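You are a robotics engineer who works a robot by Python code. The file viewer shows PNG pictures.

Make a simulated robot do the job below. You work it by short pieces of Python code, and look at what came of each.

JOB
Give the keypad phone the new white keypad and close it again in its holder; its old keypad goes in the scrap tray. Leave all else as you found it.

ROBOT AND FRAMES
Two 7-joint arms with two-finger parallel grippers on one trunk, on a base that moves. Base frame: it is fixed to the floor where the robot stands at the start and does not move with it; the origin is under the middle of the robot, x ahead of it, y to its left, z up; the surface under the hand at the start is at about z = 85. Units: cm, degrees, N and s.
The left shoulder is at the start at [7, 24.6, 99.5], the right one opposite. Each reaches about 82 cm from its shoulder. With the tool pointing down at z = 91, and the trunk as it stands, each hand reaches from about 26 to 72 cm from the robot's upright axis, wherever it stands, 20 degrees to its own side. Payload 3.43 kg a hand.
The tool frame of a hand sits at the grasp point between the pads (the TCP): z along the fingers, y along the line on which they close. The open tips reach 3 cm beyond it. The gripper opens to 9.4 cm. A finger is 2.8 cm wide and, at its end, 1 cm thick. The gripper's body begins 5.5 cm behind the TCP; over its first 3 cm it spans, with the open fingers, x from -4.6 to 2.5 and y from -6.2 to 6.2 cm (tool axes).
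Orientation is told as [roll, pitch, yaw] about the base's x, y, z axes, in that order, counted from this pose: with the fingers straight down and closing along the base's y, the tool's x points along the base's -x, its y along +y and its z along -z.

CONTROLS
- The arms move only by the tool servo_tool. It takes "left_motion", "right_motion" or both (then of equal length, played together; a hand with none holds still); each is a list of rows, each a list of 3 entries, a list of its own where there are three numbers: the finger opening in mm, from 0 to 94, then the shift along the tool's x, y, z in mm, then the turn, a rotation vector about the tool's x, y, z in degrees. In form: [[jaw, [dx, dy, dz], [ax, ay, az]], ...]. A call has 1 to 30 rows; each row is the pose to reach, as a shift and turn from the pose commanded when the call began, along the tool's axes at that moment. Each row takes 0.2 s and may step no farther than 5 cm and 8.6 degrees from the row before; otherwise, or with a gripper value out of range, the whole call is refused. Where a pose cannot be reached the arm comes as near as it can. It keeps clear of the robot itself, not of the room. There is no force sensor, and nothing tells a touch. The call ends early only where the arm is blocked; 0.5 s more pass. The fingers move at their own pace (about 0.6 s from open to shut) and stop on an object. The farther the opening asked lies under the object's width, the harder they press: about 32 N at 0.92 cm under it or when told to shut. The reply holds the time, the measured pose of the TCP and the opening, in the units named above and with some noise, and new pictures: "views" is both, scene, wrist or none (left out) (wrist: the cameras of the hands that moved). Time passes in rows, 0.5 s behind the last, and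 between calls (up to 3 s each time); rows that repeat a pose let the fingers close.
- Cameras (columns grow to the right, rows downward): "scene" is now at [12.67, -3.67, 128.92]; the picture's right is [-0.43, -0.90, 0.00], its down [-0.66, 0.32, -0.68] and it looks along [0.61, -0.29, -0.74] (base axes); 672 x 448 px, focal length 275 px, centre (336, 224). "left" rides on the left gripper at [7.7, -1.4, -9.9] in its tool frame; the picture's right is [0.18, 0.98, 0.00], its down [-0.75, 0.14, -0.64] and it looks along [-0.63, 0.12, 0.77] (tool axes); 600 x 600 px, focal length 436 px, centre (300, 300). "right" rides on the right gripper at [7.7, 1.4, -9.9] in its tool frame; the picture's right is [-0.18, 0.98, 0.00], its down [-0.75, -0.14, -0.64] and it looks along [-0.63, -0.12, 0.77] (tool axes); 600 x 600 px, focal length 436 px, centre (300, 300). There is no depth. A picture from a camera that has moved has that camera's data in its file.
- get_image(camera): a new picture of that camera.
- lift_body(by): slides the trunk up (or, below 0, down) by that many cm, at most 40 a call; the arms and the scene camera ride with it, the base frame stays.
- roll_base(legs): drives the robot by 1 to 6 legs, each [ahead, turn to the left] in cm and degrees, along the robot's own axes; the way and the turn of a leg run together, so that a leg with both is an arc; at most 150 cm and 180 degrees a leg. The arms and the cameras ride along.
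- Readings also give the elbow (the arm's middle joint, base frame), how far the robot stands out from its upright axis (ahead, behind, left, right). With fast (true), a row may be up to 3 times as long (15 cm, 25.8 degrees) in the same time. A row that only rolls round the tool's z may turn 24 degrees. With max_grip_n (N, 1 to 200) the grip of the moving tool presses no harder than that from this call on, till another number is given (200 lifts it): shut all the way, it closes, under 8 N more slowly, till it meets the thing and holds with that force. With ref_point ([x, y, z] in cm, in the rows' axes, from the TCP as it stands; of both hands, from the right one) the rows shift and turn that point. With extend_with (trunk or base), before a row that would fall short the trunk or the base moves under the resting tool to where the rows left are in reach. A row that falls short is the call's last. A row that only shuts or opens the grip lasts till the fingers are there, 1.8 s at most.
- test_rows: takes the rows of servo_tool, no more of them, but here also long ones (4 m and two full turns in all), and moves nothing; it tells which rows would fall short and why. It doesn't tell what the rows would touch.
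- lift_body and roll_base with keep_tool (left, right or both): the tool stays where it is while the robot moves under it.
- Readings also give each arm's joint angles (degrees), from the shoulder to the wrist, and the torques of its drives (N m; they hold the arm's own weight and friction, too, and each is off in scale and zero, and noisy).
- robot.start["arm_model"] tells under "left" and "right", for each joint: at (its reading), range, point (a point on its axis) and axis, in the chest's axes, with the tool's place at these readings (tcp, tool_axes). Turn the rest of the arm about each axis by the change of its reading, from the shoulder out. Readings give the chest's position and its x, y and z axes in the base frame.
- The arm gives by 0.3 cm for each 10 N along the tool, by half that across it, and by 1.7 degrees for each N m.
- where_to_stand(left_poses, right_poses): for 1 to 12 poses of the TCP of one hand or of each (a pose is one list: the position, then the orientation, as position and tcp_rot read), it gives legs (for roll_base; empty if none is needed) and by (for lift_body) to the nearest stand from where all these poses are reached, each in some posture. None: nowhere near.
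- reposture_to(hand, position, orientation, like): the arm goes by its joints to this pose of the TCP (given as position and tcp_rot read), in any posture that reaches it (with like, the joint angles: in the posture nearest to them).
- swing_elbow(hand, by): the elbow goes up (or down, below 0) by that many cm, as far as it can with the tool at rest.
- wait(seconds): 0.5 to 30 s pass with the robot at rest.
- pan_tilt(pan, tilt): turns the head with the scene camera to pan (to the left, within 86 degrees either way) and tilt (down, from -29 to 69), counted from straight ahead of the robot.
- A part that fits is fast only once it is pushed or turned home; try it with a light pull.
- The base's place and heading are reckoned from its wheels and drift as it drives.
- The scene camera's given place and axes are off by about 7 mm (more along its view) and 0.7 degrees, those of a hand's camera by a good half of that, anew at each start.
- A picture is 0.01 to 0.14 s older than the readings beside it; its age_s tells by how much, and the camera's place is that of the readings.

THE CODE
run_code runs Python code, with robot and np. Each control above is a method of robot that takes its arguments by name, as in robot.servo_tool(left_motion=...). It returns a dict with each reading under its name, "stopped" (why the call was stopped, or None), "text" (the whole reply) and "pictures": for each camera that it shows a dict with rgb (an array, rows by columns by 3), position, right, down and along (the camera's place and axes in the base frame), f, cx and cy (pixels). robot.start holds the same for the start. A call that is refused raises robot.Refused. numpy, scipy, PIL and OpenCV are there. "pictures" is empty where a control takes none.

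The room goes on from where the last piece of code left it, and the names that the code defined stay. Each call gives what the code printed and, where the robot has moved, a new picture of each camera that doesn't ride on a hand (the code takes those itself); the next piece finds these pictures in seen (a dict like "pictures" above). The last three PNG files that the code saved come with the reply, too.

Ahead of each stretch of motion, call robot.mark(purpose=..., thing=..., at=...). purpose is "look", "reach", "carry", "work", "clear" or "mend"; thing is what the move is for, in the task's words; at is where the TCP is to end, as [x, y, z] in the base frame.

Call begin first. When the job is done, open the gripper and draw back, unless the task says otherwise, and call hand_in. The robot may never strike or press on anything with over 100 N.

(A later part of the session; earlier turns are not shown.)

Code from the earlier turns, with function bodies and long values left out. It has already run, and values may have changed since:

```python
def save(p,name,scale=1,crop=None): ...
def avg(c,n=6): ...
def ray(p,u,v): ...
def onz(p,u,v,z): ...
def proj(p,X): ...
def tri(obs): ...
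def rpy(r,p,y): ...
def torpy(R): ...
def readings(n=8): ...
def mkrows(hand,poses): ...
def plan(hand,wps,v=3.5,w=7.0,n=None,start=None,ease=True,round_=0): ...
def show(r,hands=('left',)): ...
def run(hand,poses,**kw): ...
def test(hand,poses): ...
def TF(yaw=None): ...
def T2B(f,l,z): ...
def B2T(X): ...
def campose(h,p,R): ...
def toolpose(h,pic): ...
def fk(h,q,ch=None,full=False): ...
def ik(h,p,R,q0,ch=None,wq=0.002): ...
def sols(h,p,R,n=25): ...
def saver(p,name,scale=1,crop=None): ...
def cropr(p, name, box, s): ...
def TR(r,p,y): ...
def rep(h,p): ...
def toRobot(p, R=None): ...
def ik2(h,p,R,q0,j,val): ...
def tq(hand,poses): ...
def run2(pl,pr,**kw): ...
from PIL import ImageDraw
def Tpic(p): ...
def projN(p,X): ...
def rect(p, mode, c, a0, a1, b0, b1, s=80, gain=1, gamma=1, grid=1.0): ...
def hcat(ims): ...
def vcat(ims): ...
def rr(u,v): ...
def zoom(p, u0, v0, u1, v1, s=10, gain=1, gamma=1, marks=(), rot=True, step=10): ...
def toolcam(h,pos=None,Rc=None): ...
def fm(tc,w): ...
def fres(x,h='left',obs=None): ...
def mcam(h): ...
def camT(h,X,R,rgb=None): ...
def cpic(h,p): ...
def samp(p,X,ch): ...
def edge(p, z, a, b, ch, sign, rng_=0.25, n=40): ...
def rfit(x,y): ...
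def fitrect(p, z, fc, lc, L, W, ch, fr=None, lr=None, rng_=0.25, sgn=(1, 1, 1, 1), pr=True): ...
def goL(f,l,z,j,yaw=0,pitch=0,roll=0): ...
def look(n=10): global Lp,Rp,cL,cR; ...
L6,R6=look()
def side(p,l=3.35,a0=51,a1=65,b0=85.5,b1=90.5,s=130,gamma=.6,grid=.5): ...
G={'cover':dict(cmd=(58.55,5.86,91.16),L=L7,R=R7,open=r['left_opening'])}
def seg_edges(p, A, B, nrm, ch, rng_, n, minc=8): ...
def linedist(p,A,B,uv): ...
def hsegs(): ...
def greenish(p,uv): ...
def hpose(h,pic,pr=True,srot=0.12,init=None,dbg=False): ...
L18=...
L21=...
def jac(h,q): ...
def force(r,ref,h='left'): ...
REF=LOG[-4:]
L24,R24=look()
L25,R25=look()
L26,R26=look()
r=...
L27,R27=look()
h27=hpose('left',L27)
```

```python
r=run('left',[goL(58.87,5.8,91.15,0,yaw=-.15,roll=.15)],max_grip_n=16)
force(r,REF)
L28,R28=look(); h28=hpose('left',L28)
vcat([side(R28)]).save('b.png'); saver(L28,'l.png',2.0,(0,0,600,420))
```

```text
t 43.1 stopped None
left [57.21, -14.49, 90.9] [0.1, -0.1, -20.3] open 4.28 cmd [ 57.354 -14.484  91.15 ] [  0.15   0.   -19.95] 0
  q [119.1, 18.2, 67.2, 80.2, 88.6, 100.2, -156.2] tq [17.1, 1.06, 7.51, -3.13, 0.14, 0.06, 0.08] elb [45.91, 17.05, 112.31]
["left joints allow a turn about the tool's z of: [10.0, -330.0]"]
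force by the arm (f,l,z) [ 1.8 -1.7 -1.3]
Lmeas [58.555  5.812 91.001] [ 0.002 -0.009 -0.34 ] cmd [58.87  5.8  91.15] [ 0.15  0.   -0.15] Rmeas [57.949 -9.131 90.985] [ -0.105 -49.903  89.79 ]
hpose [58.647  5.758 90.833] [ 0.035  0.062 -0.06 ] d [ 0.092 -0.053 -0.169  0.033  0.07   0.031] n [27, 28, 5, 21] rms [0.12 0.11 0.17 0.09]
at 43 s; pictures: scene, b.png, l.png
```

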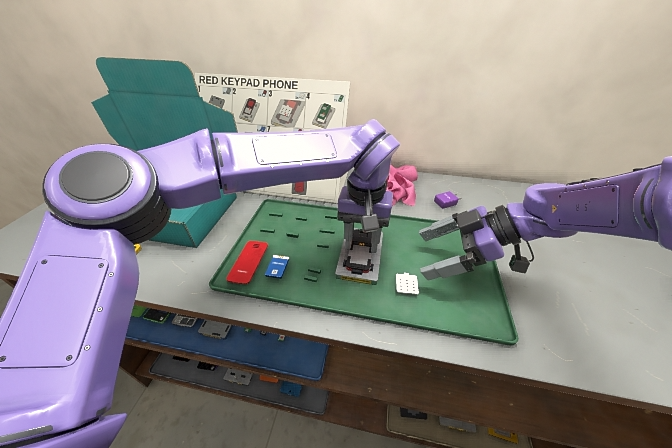

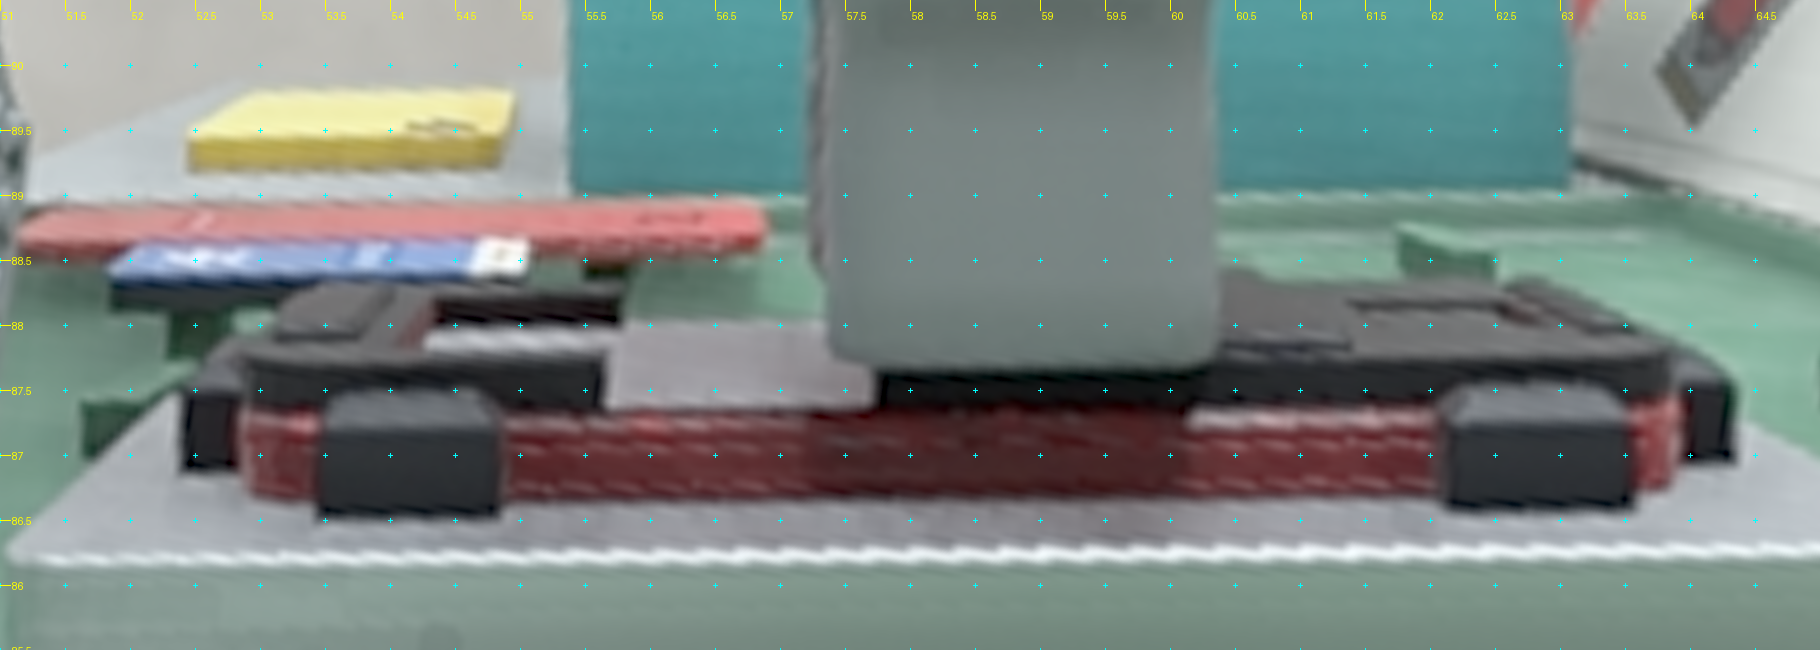

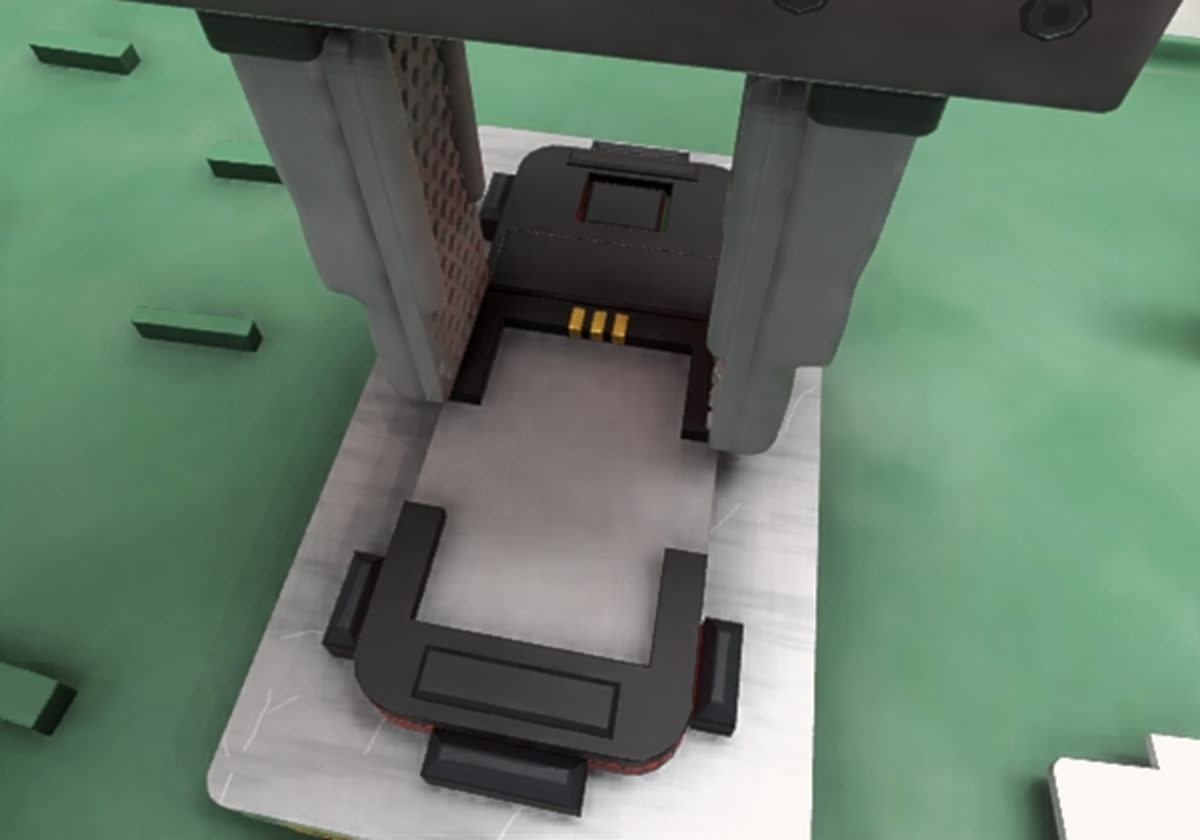

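```python
r=run('left',[goL(58.87,5.8,91.15,54,yaw=-.15,roll=.15),goL(58.65,5.82,90.9,54,yaw=-.15,roll=.15)])
L29,R29=look(); h29=hpose('left',L29)
side(R29,3.4,55,63,86.5,89.5,220,grid=.25).save('b.png')
```

```text
t 44.2 stopped None
left [57.0, -14.33, 90.63] [0.1, -0.1, -20.3] open 5.4 cmd [ 57.154 -14.391  90.9  ] [  0.15   0.   -19.95] 54
  q [118.9, 18.4, 67.3, 80.9, 88.5, 99.8, -155.5] tq [16.8, 1.87, 7.48, -2.74, 0.13, 0.03, 0.1] elb [45.92, 16.94, 112.64]
["left joints allow a turn about the tool's z of: [10.0, -330.0]"]
Lmeas [58.49   5.931 90.621] [ 0.023 -0.072 -0.454] cmd [58.65  5.82 90.9 ] [ 0.15  0.   -0.15] Rmeas [57.959 -9.128 90.985] [ -0.1   -49.905  89.785]
hpose [58.476  5.708 90.498] [ 0.105  0.092 -0.046] d [-0.015 -0.223 -0.123  0.083  0.164  0.158] n [27, 23, 11, 27] rms [0.06 0.12 0.12 0.1 ]
at 44 s; pictures: scene, b.png
```

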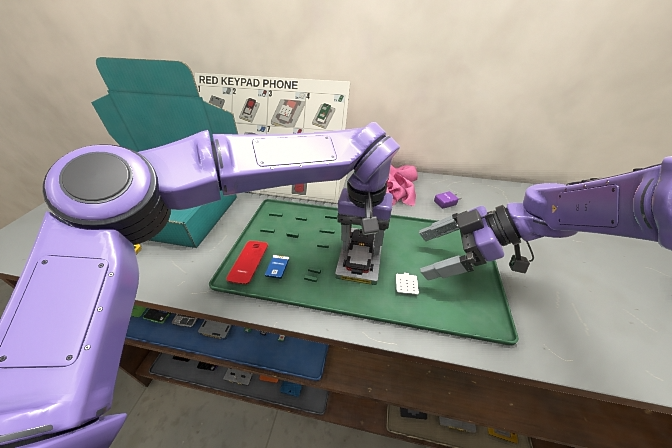

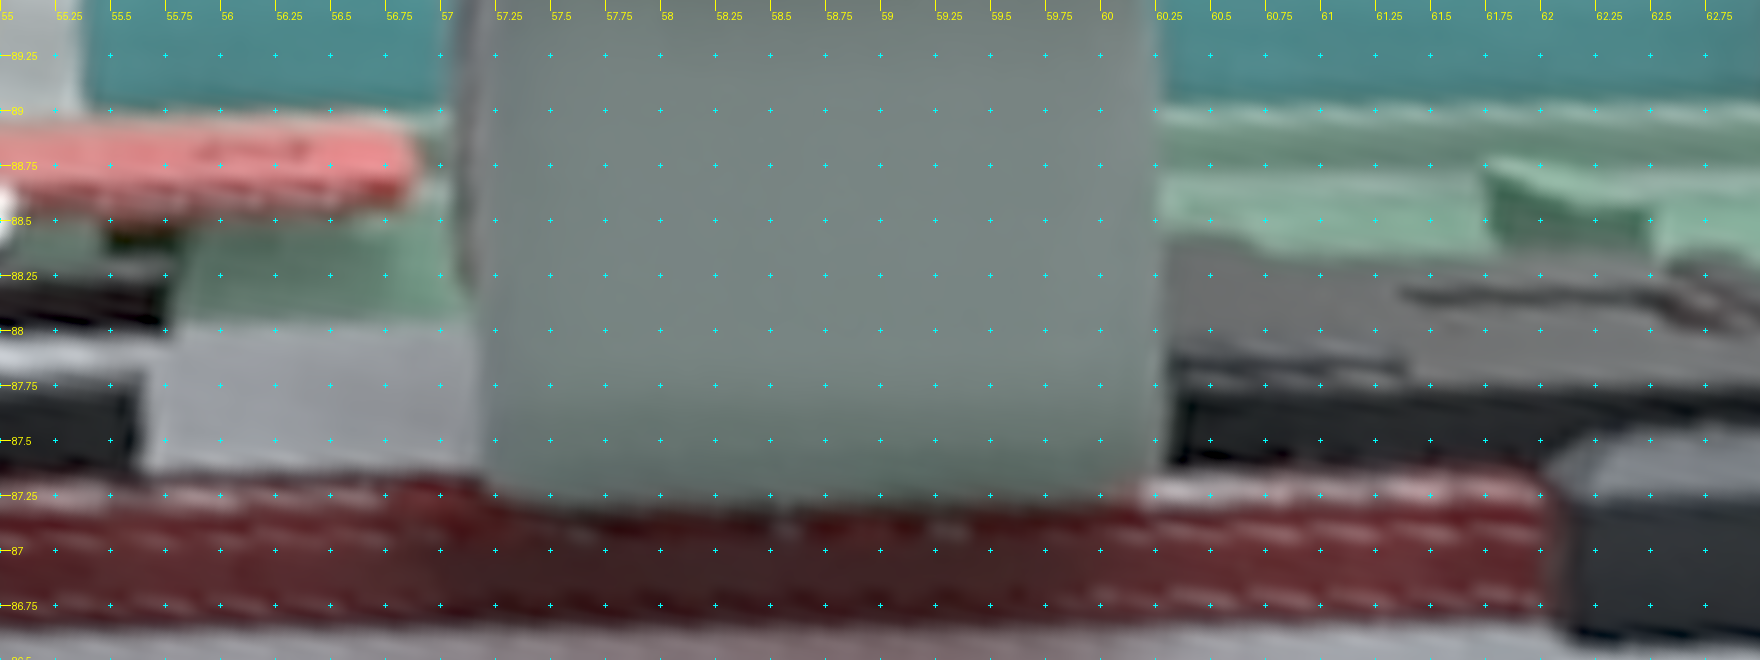

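```python
r=run('left',[goL(58.65,5.86,90.98,54,yaw=-.15,roll=.15),goL(58.65,5.86,90.98,0,yaw=-.15,roll=.15)],max_grip_n=30)
force(r,REF)
L30,R30=look(); h30=hpose('left',L30); G['frame']=dict(cmd=(58.65,5.86,90.98,-.15),L=L30,R=R30,open=r['left_opening'])
robot.mark(purpose='work',thing='middle frame, unclipped from the front shell',at=T2B(58.65,6.2,91.5).round(1).tolist())
r=run('left',[goL(58.65,6.05,90.98,0,yaw=-.15,roll=.15),goL(58.65,6.25,90.98,0,yaw=-.15,roll=.15)])
force(r,REF)
L31,R31=look(); h31=hpose('left',L31)
vcat([side(R30),side(R31)]).save('b.png'); saver(L31,'l.png',2.0,(0,0,600,420))
```

```text
t 45.0 stopped None
left [56.96, -14.35, 90.75] [0.0, -0.1, -20.3] open 4.71 cmd [ 57.168 -14.353  90.98 ] [  0.15   0.   -19.95] 0
  q [119.0, 18.7, 67.3, 81.0, 88.6, 99.8, -155.6] tq [17.03, 2.45, 7.28, -3.05, -0.06, 0.17, 0.1] elb [45.66, 17.45, 112.22]
["left joints allow a turn about the tool's z of: [10.0, -330.0]"]
force by the arm (f,l,z) [-0.3  2.  -0.4]
Lmeas [58.468  5.911 90.742] [-0.215  0.023 -0.369] cmd [58.65  5.86 90.98] [ 0.15  0.   -0.15] Rmeas [57.959 -9.159 90.979] [ -0.087 -49.922  89.773]
hpose [58.483  5.794 90.631] [-0.121  0.105 -0.026] d [ 0.014 -0.116 -0.11   0.094  0.082  0.093] n [24, 28, 10, 22] rms [0.13 0.09 0.16 0.14]
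t 45.9 stopped None
left [56.95, -14.25, 90.61] [-0.4, 0.1, -20.2] open 4.71 cmd [ 57.3   -13.986  90.98 ] [  0.15   0.   -19.95] 0
  q [119.1, 19.2, 67.3, 81.3, 88.7, 99.8, -155.8] tq [17.65, 3.82, 6.27, -3.62, -0.59, 0.41, 0.03] elb [46.09, 17.52, 112.29]
["left joints allow a turn about the tool's z of: [10.0, -330.0]"]
force by the arm (f,l,z) [-0.5  6.   0.6]
Lmeas [58.437  6.07  90.849] [-0.447  0.086 -0.417] cmd [58.65  6.25 90.98] [ 0.15  0.   -0.15] Rmeas [57.975 -9.201 90.992] [ -0.018 -49.985  89.67 ]
hpose [58.484  5.816 90.685] [-0.369  0.167 -0.001] d [ 0.047 -0.254 -0.164  0.078  0.081  0.165] n [24, 28, 10, 18] rms [0.15 0.1  0.15 0.14]
at 46 s; pictures: scene, b.png, l.png
```

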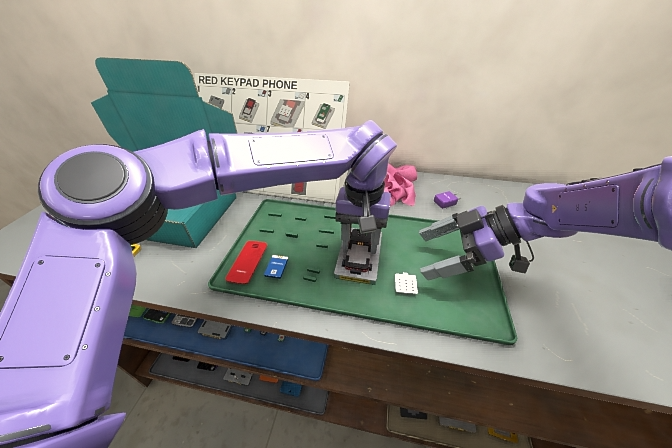

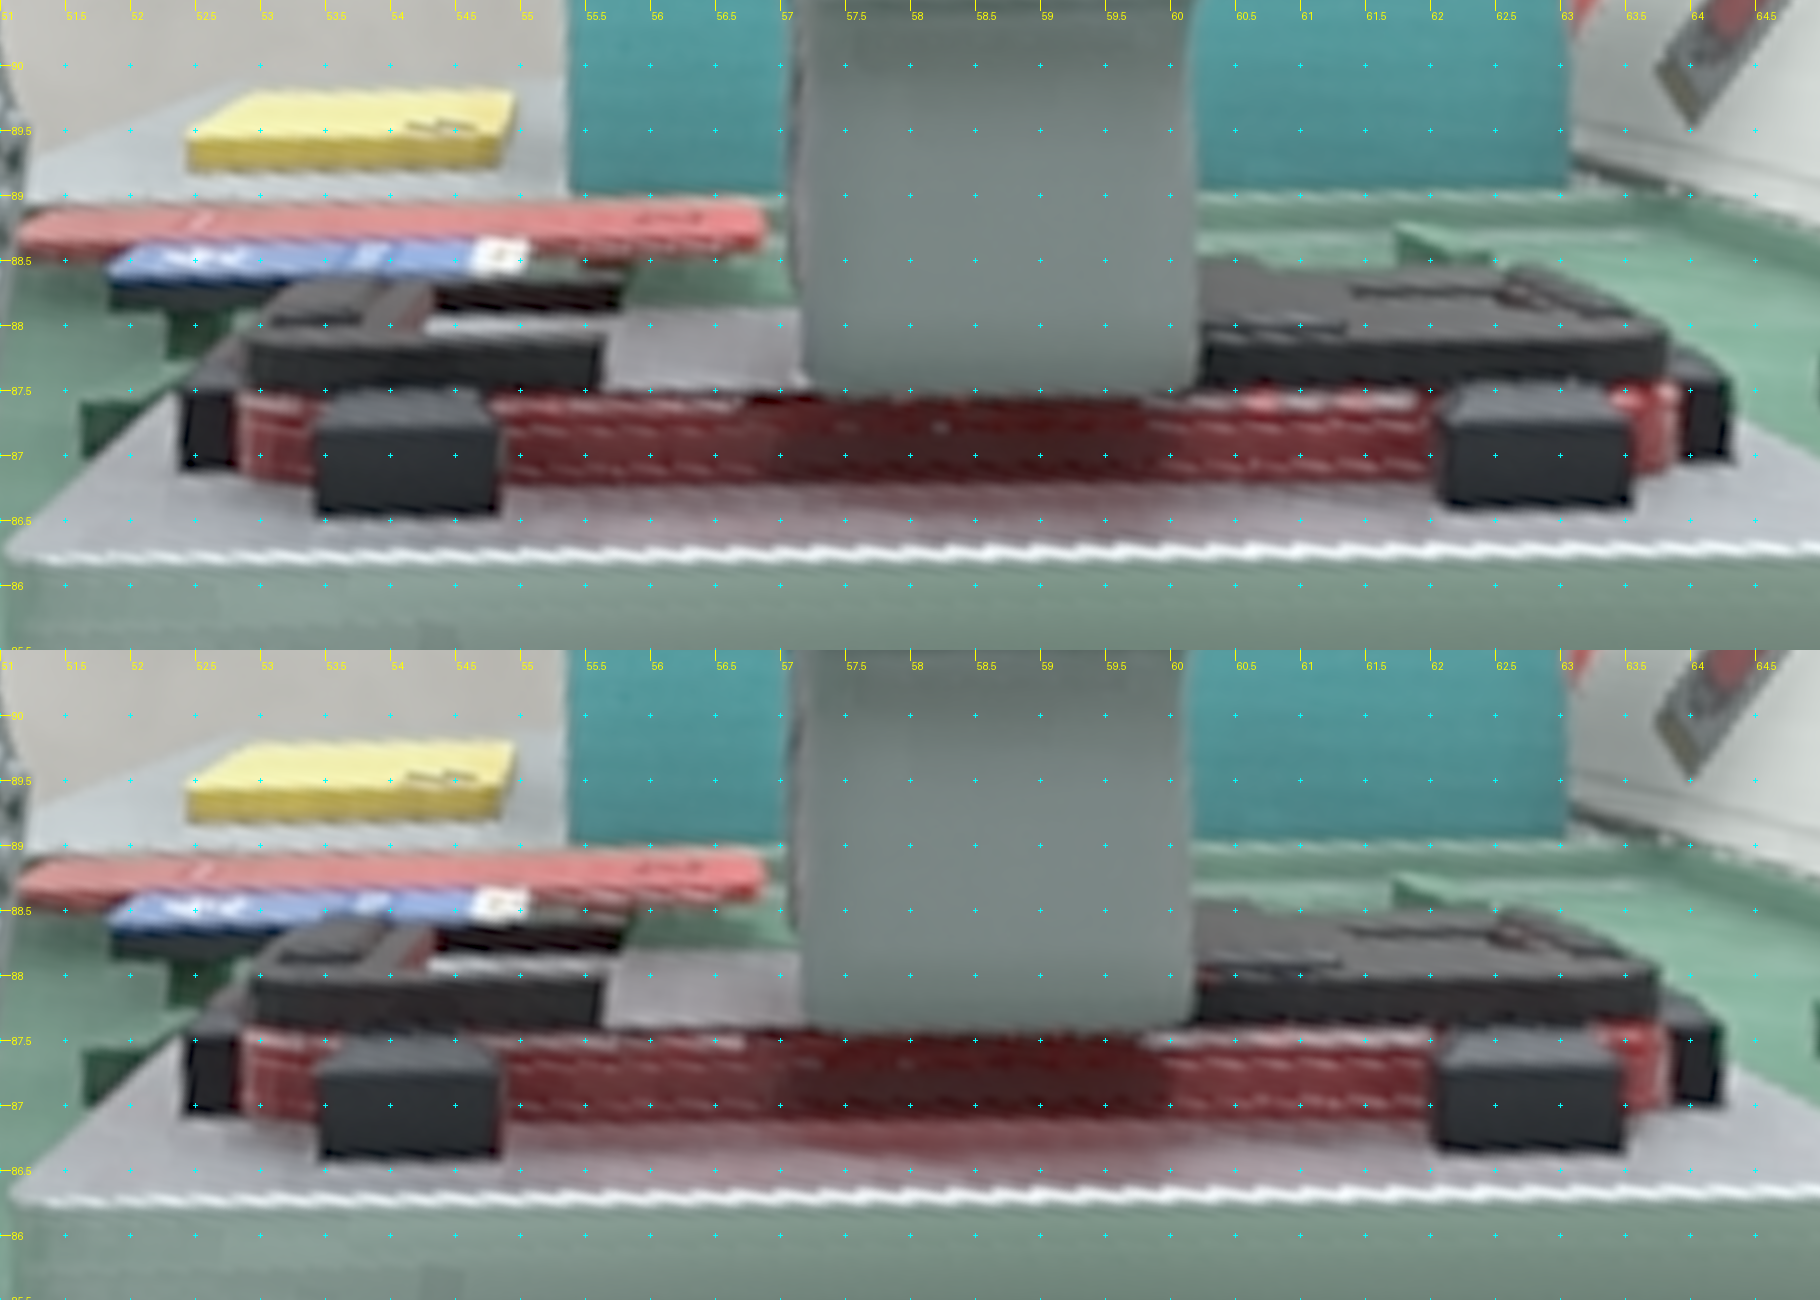

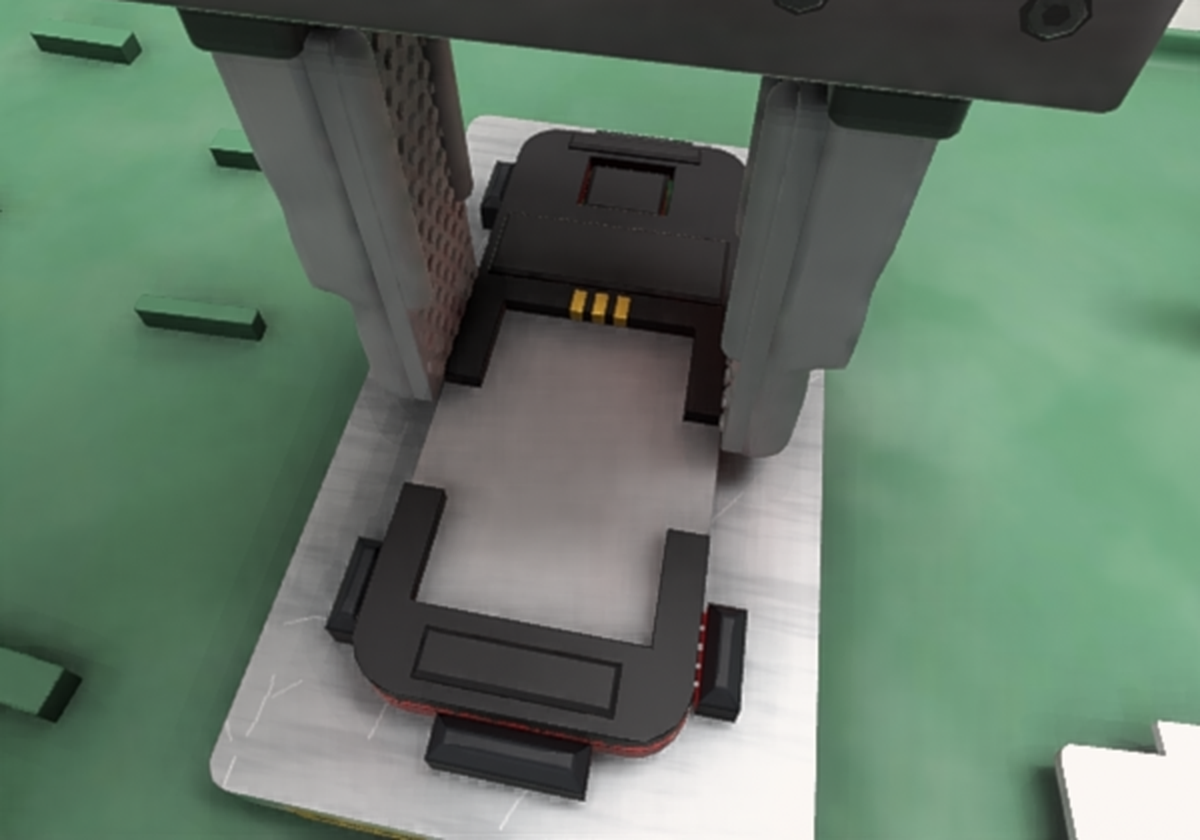

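```python
ims=[]
for n,p in dict(L6=L6,L18=L18,L21=L21,L27=L27,L30=L30,L31=L31).items():
    c=hpose('left',p,pr=False); I=rect(c,'top',85.2,12.5,16.5,58.5,60.5,200,grid=.5); ImageDraw.Draw(I).text((400,380),n,fill=(255,255,255)); ims.append(I)
vcat([hcat(ims[:2]),hcat(ims[2:4]),hcat(ims[4:])]).save('a.png')
```

```text
at 46 s; pictures: a.png
```

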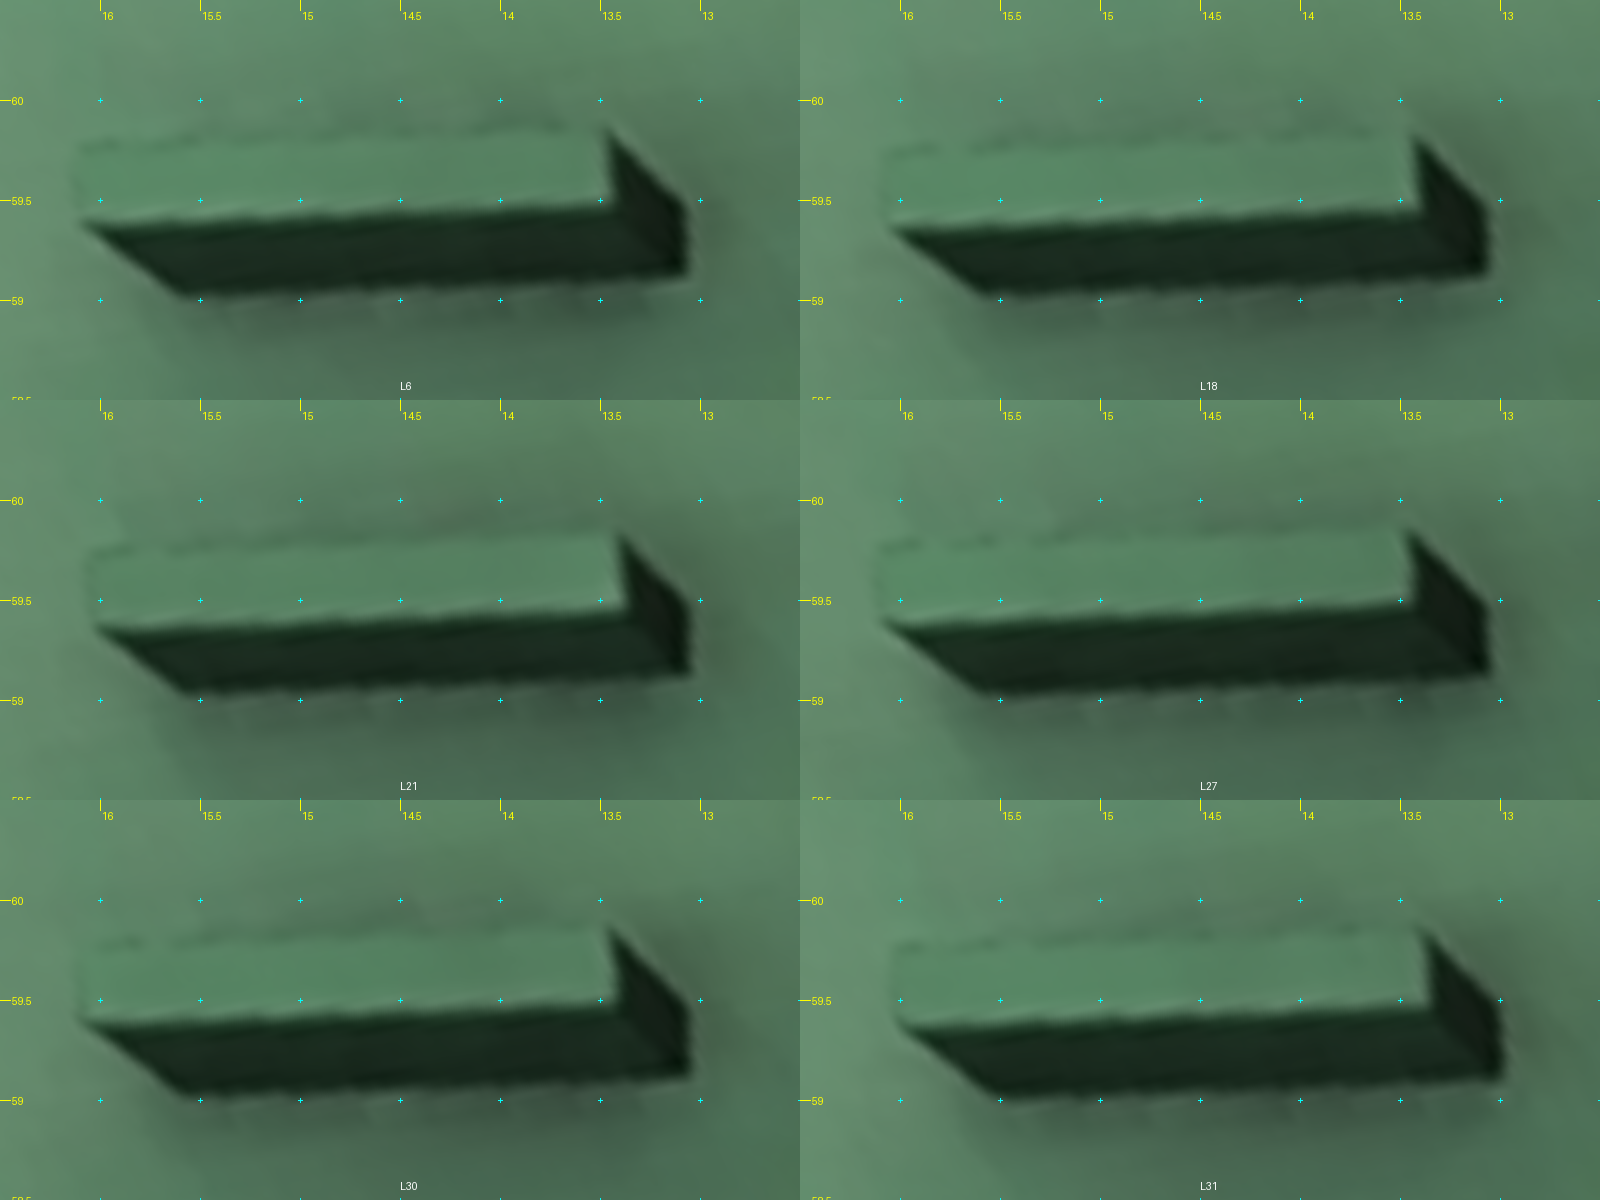

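```python
r=run('left',[goL(58.65,6.25,91.25,0,yaw=-.15,roll=.15)])
force(r,REF)
L32,R32=look(); h32=hpose('left',L32)
vcat([side(R31),side(R32)]).save('b.png')
```

```text
t 46.6 stopped None
left [57.06, -13.82, 91.08] [-0.2, 0.0, -20.1] open 4.71 cmd [ 57.3   -13.986  91.25 ] [  0.15   0.   -19.95] 0
  q [119.5, 19.3, 67.2, 81.4, 88.6, 100.2, -156.1] tq [17.54, 1.29, 6.59, -3.08, -0.04, 0.42, 0.06] elb [45.9, 17.64, 112.43]
["left joints allow a turn about the tool's z of: [10.0, -330.0]"]
force by the arm (f,l,z) [ 0.7  0.4 -1. ]
Lmeas [58.335  6.365 91.177] [-0.199 -0.005 -0.279] cmd [58.65  6.25 91.25] [ 0.15  0.   -0.15] Rmeas [57.857 -9.08  90.974] [  0.049 -49.954  89.66 ]
hpose [58.438  5.995 91.002] [-0.198 -0.011  0.077] d [ 0.104 -0.369 -0.174  0.001 -0.006  0.106] n [26, 29, 9, 6] rms [0.12 0.1  0.14 0.07]
at 47 s; pictures: scene, b.png
```

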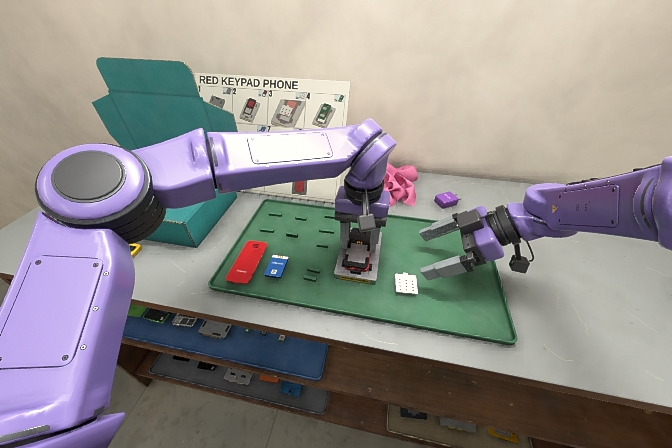

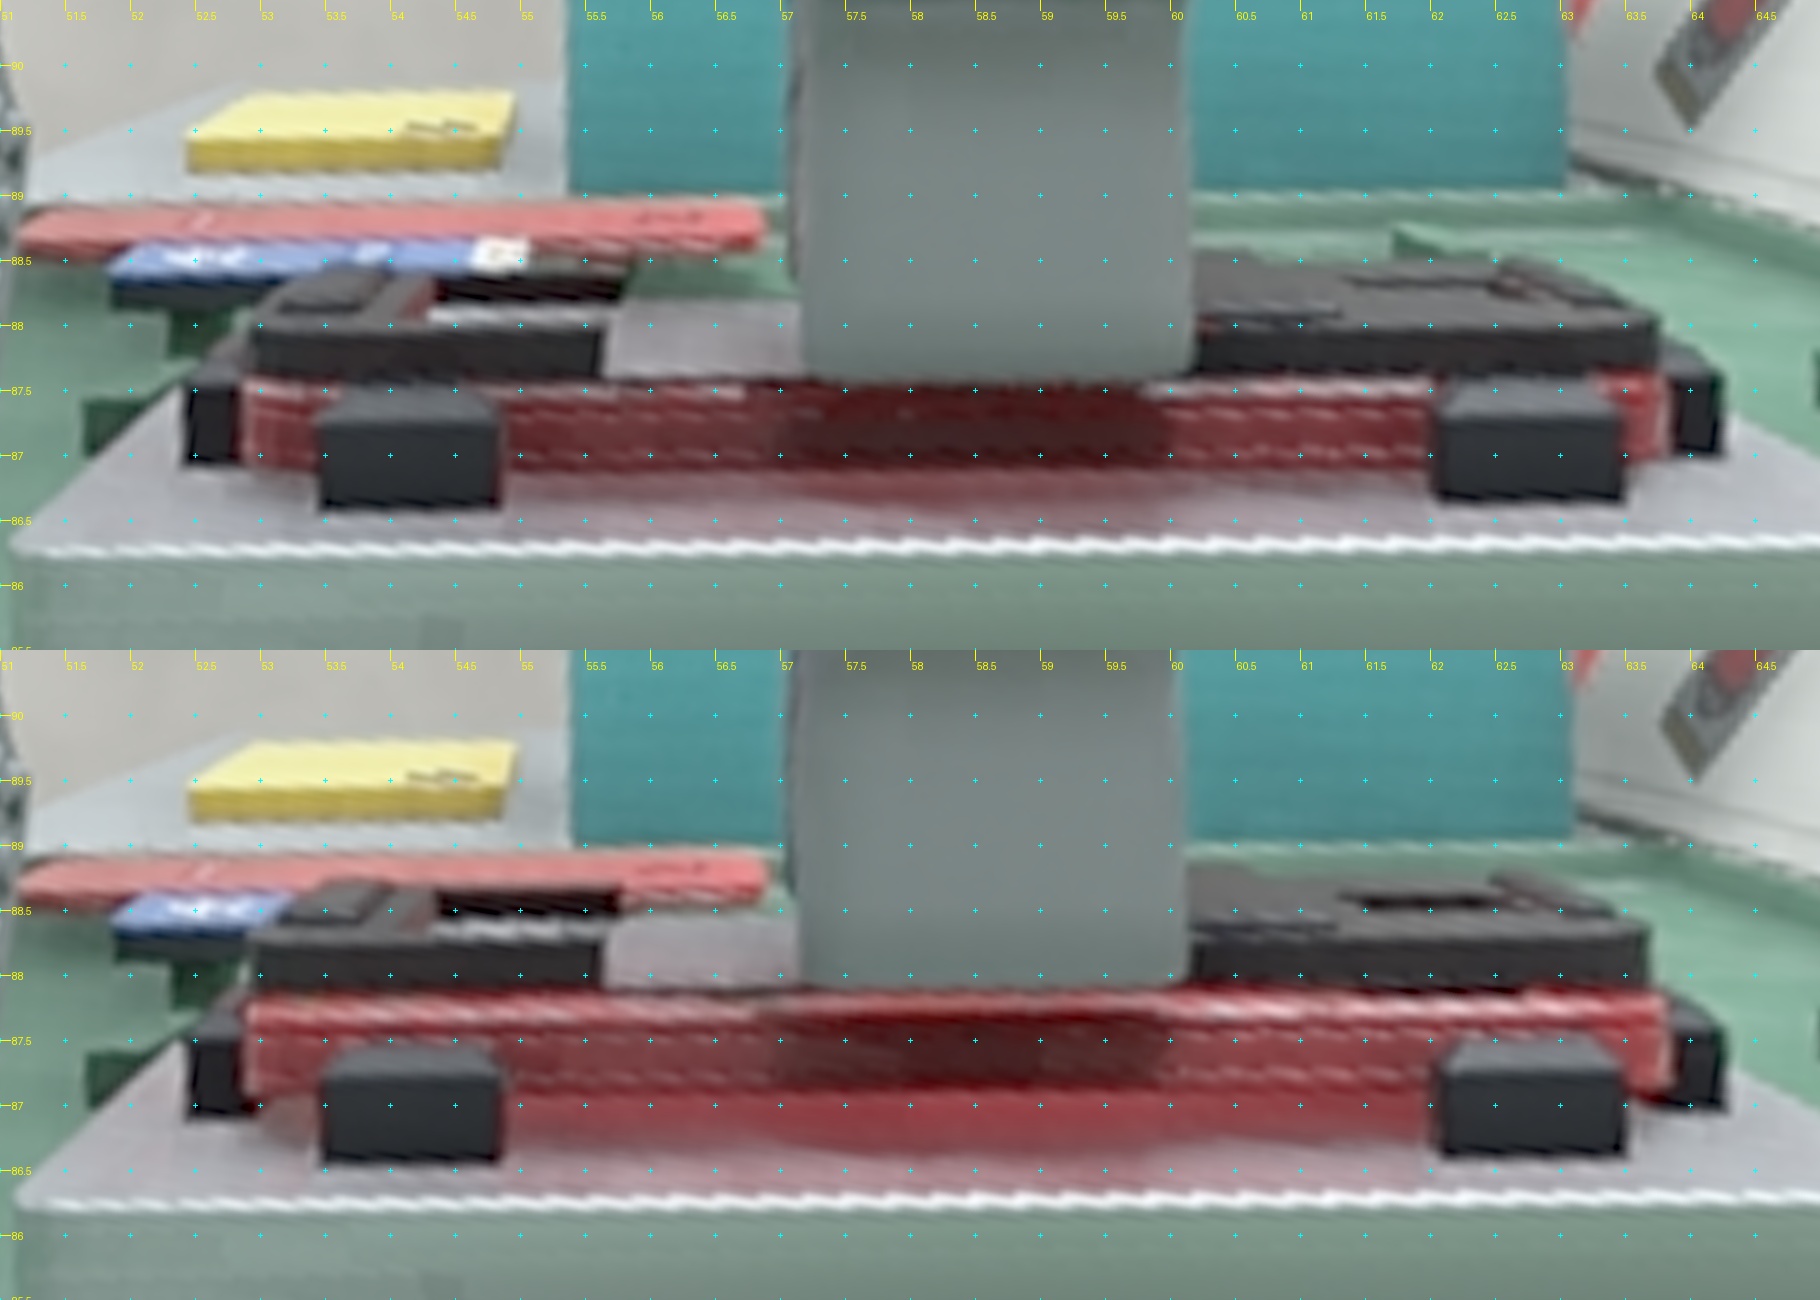

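```python
L32=avg('left',20); R32=avg('right',20)
saver(L32,'l.png',2.6,(0,0,600,420))
hcat([zoom(L31,225,30,335,200,7,gamma=.6),zoom(L32,225,30,335,200,7,gamma=.6)]).save('a.png')
vcat([side(R32,3.5,52,58,86.3,89,290,grid=.25),side(R32,3.5,59,65,86.3,89,290,grid=.25)]).save('b.png')
```

```text
at 47 s; pictures: l.png, a.png, b.png
```

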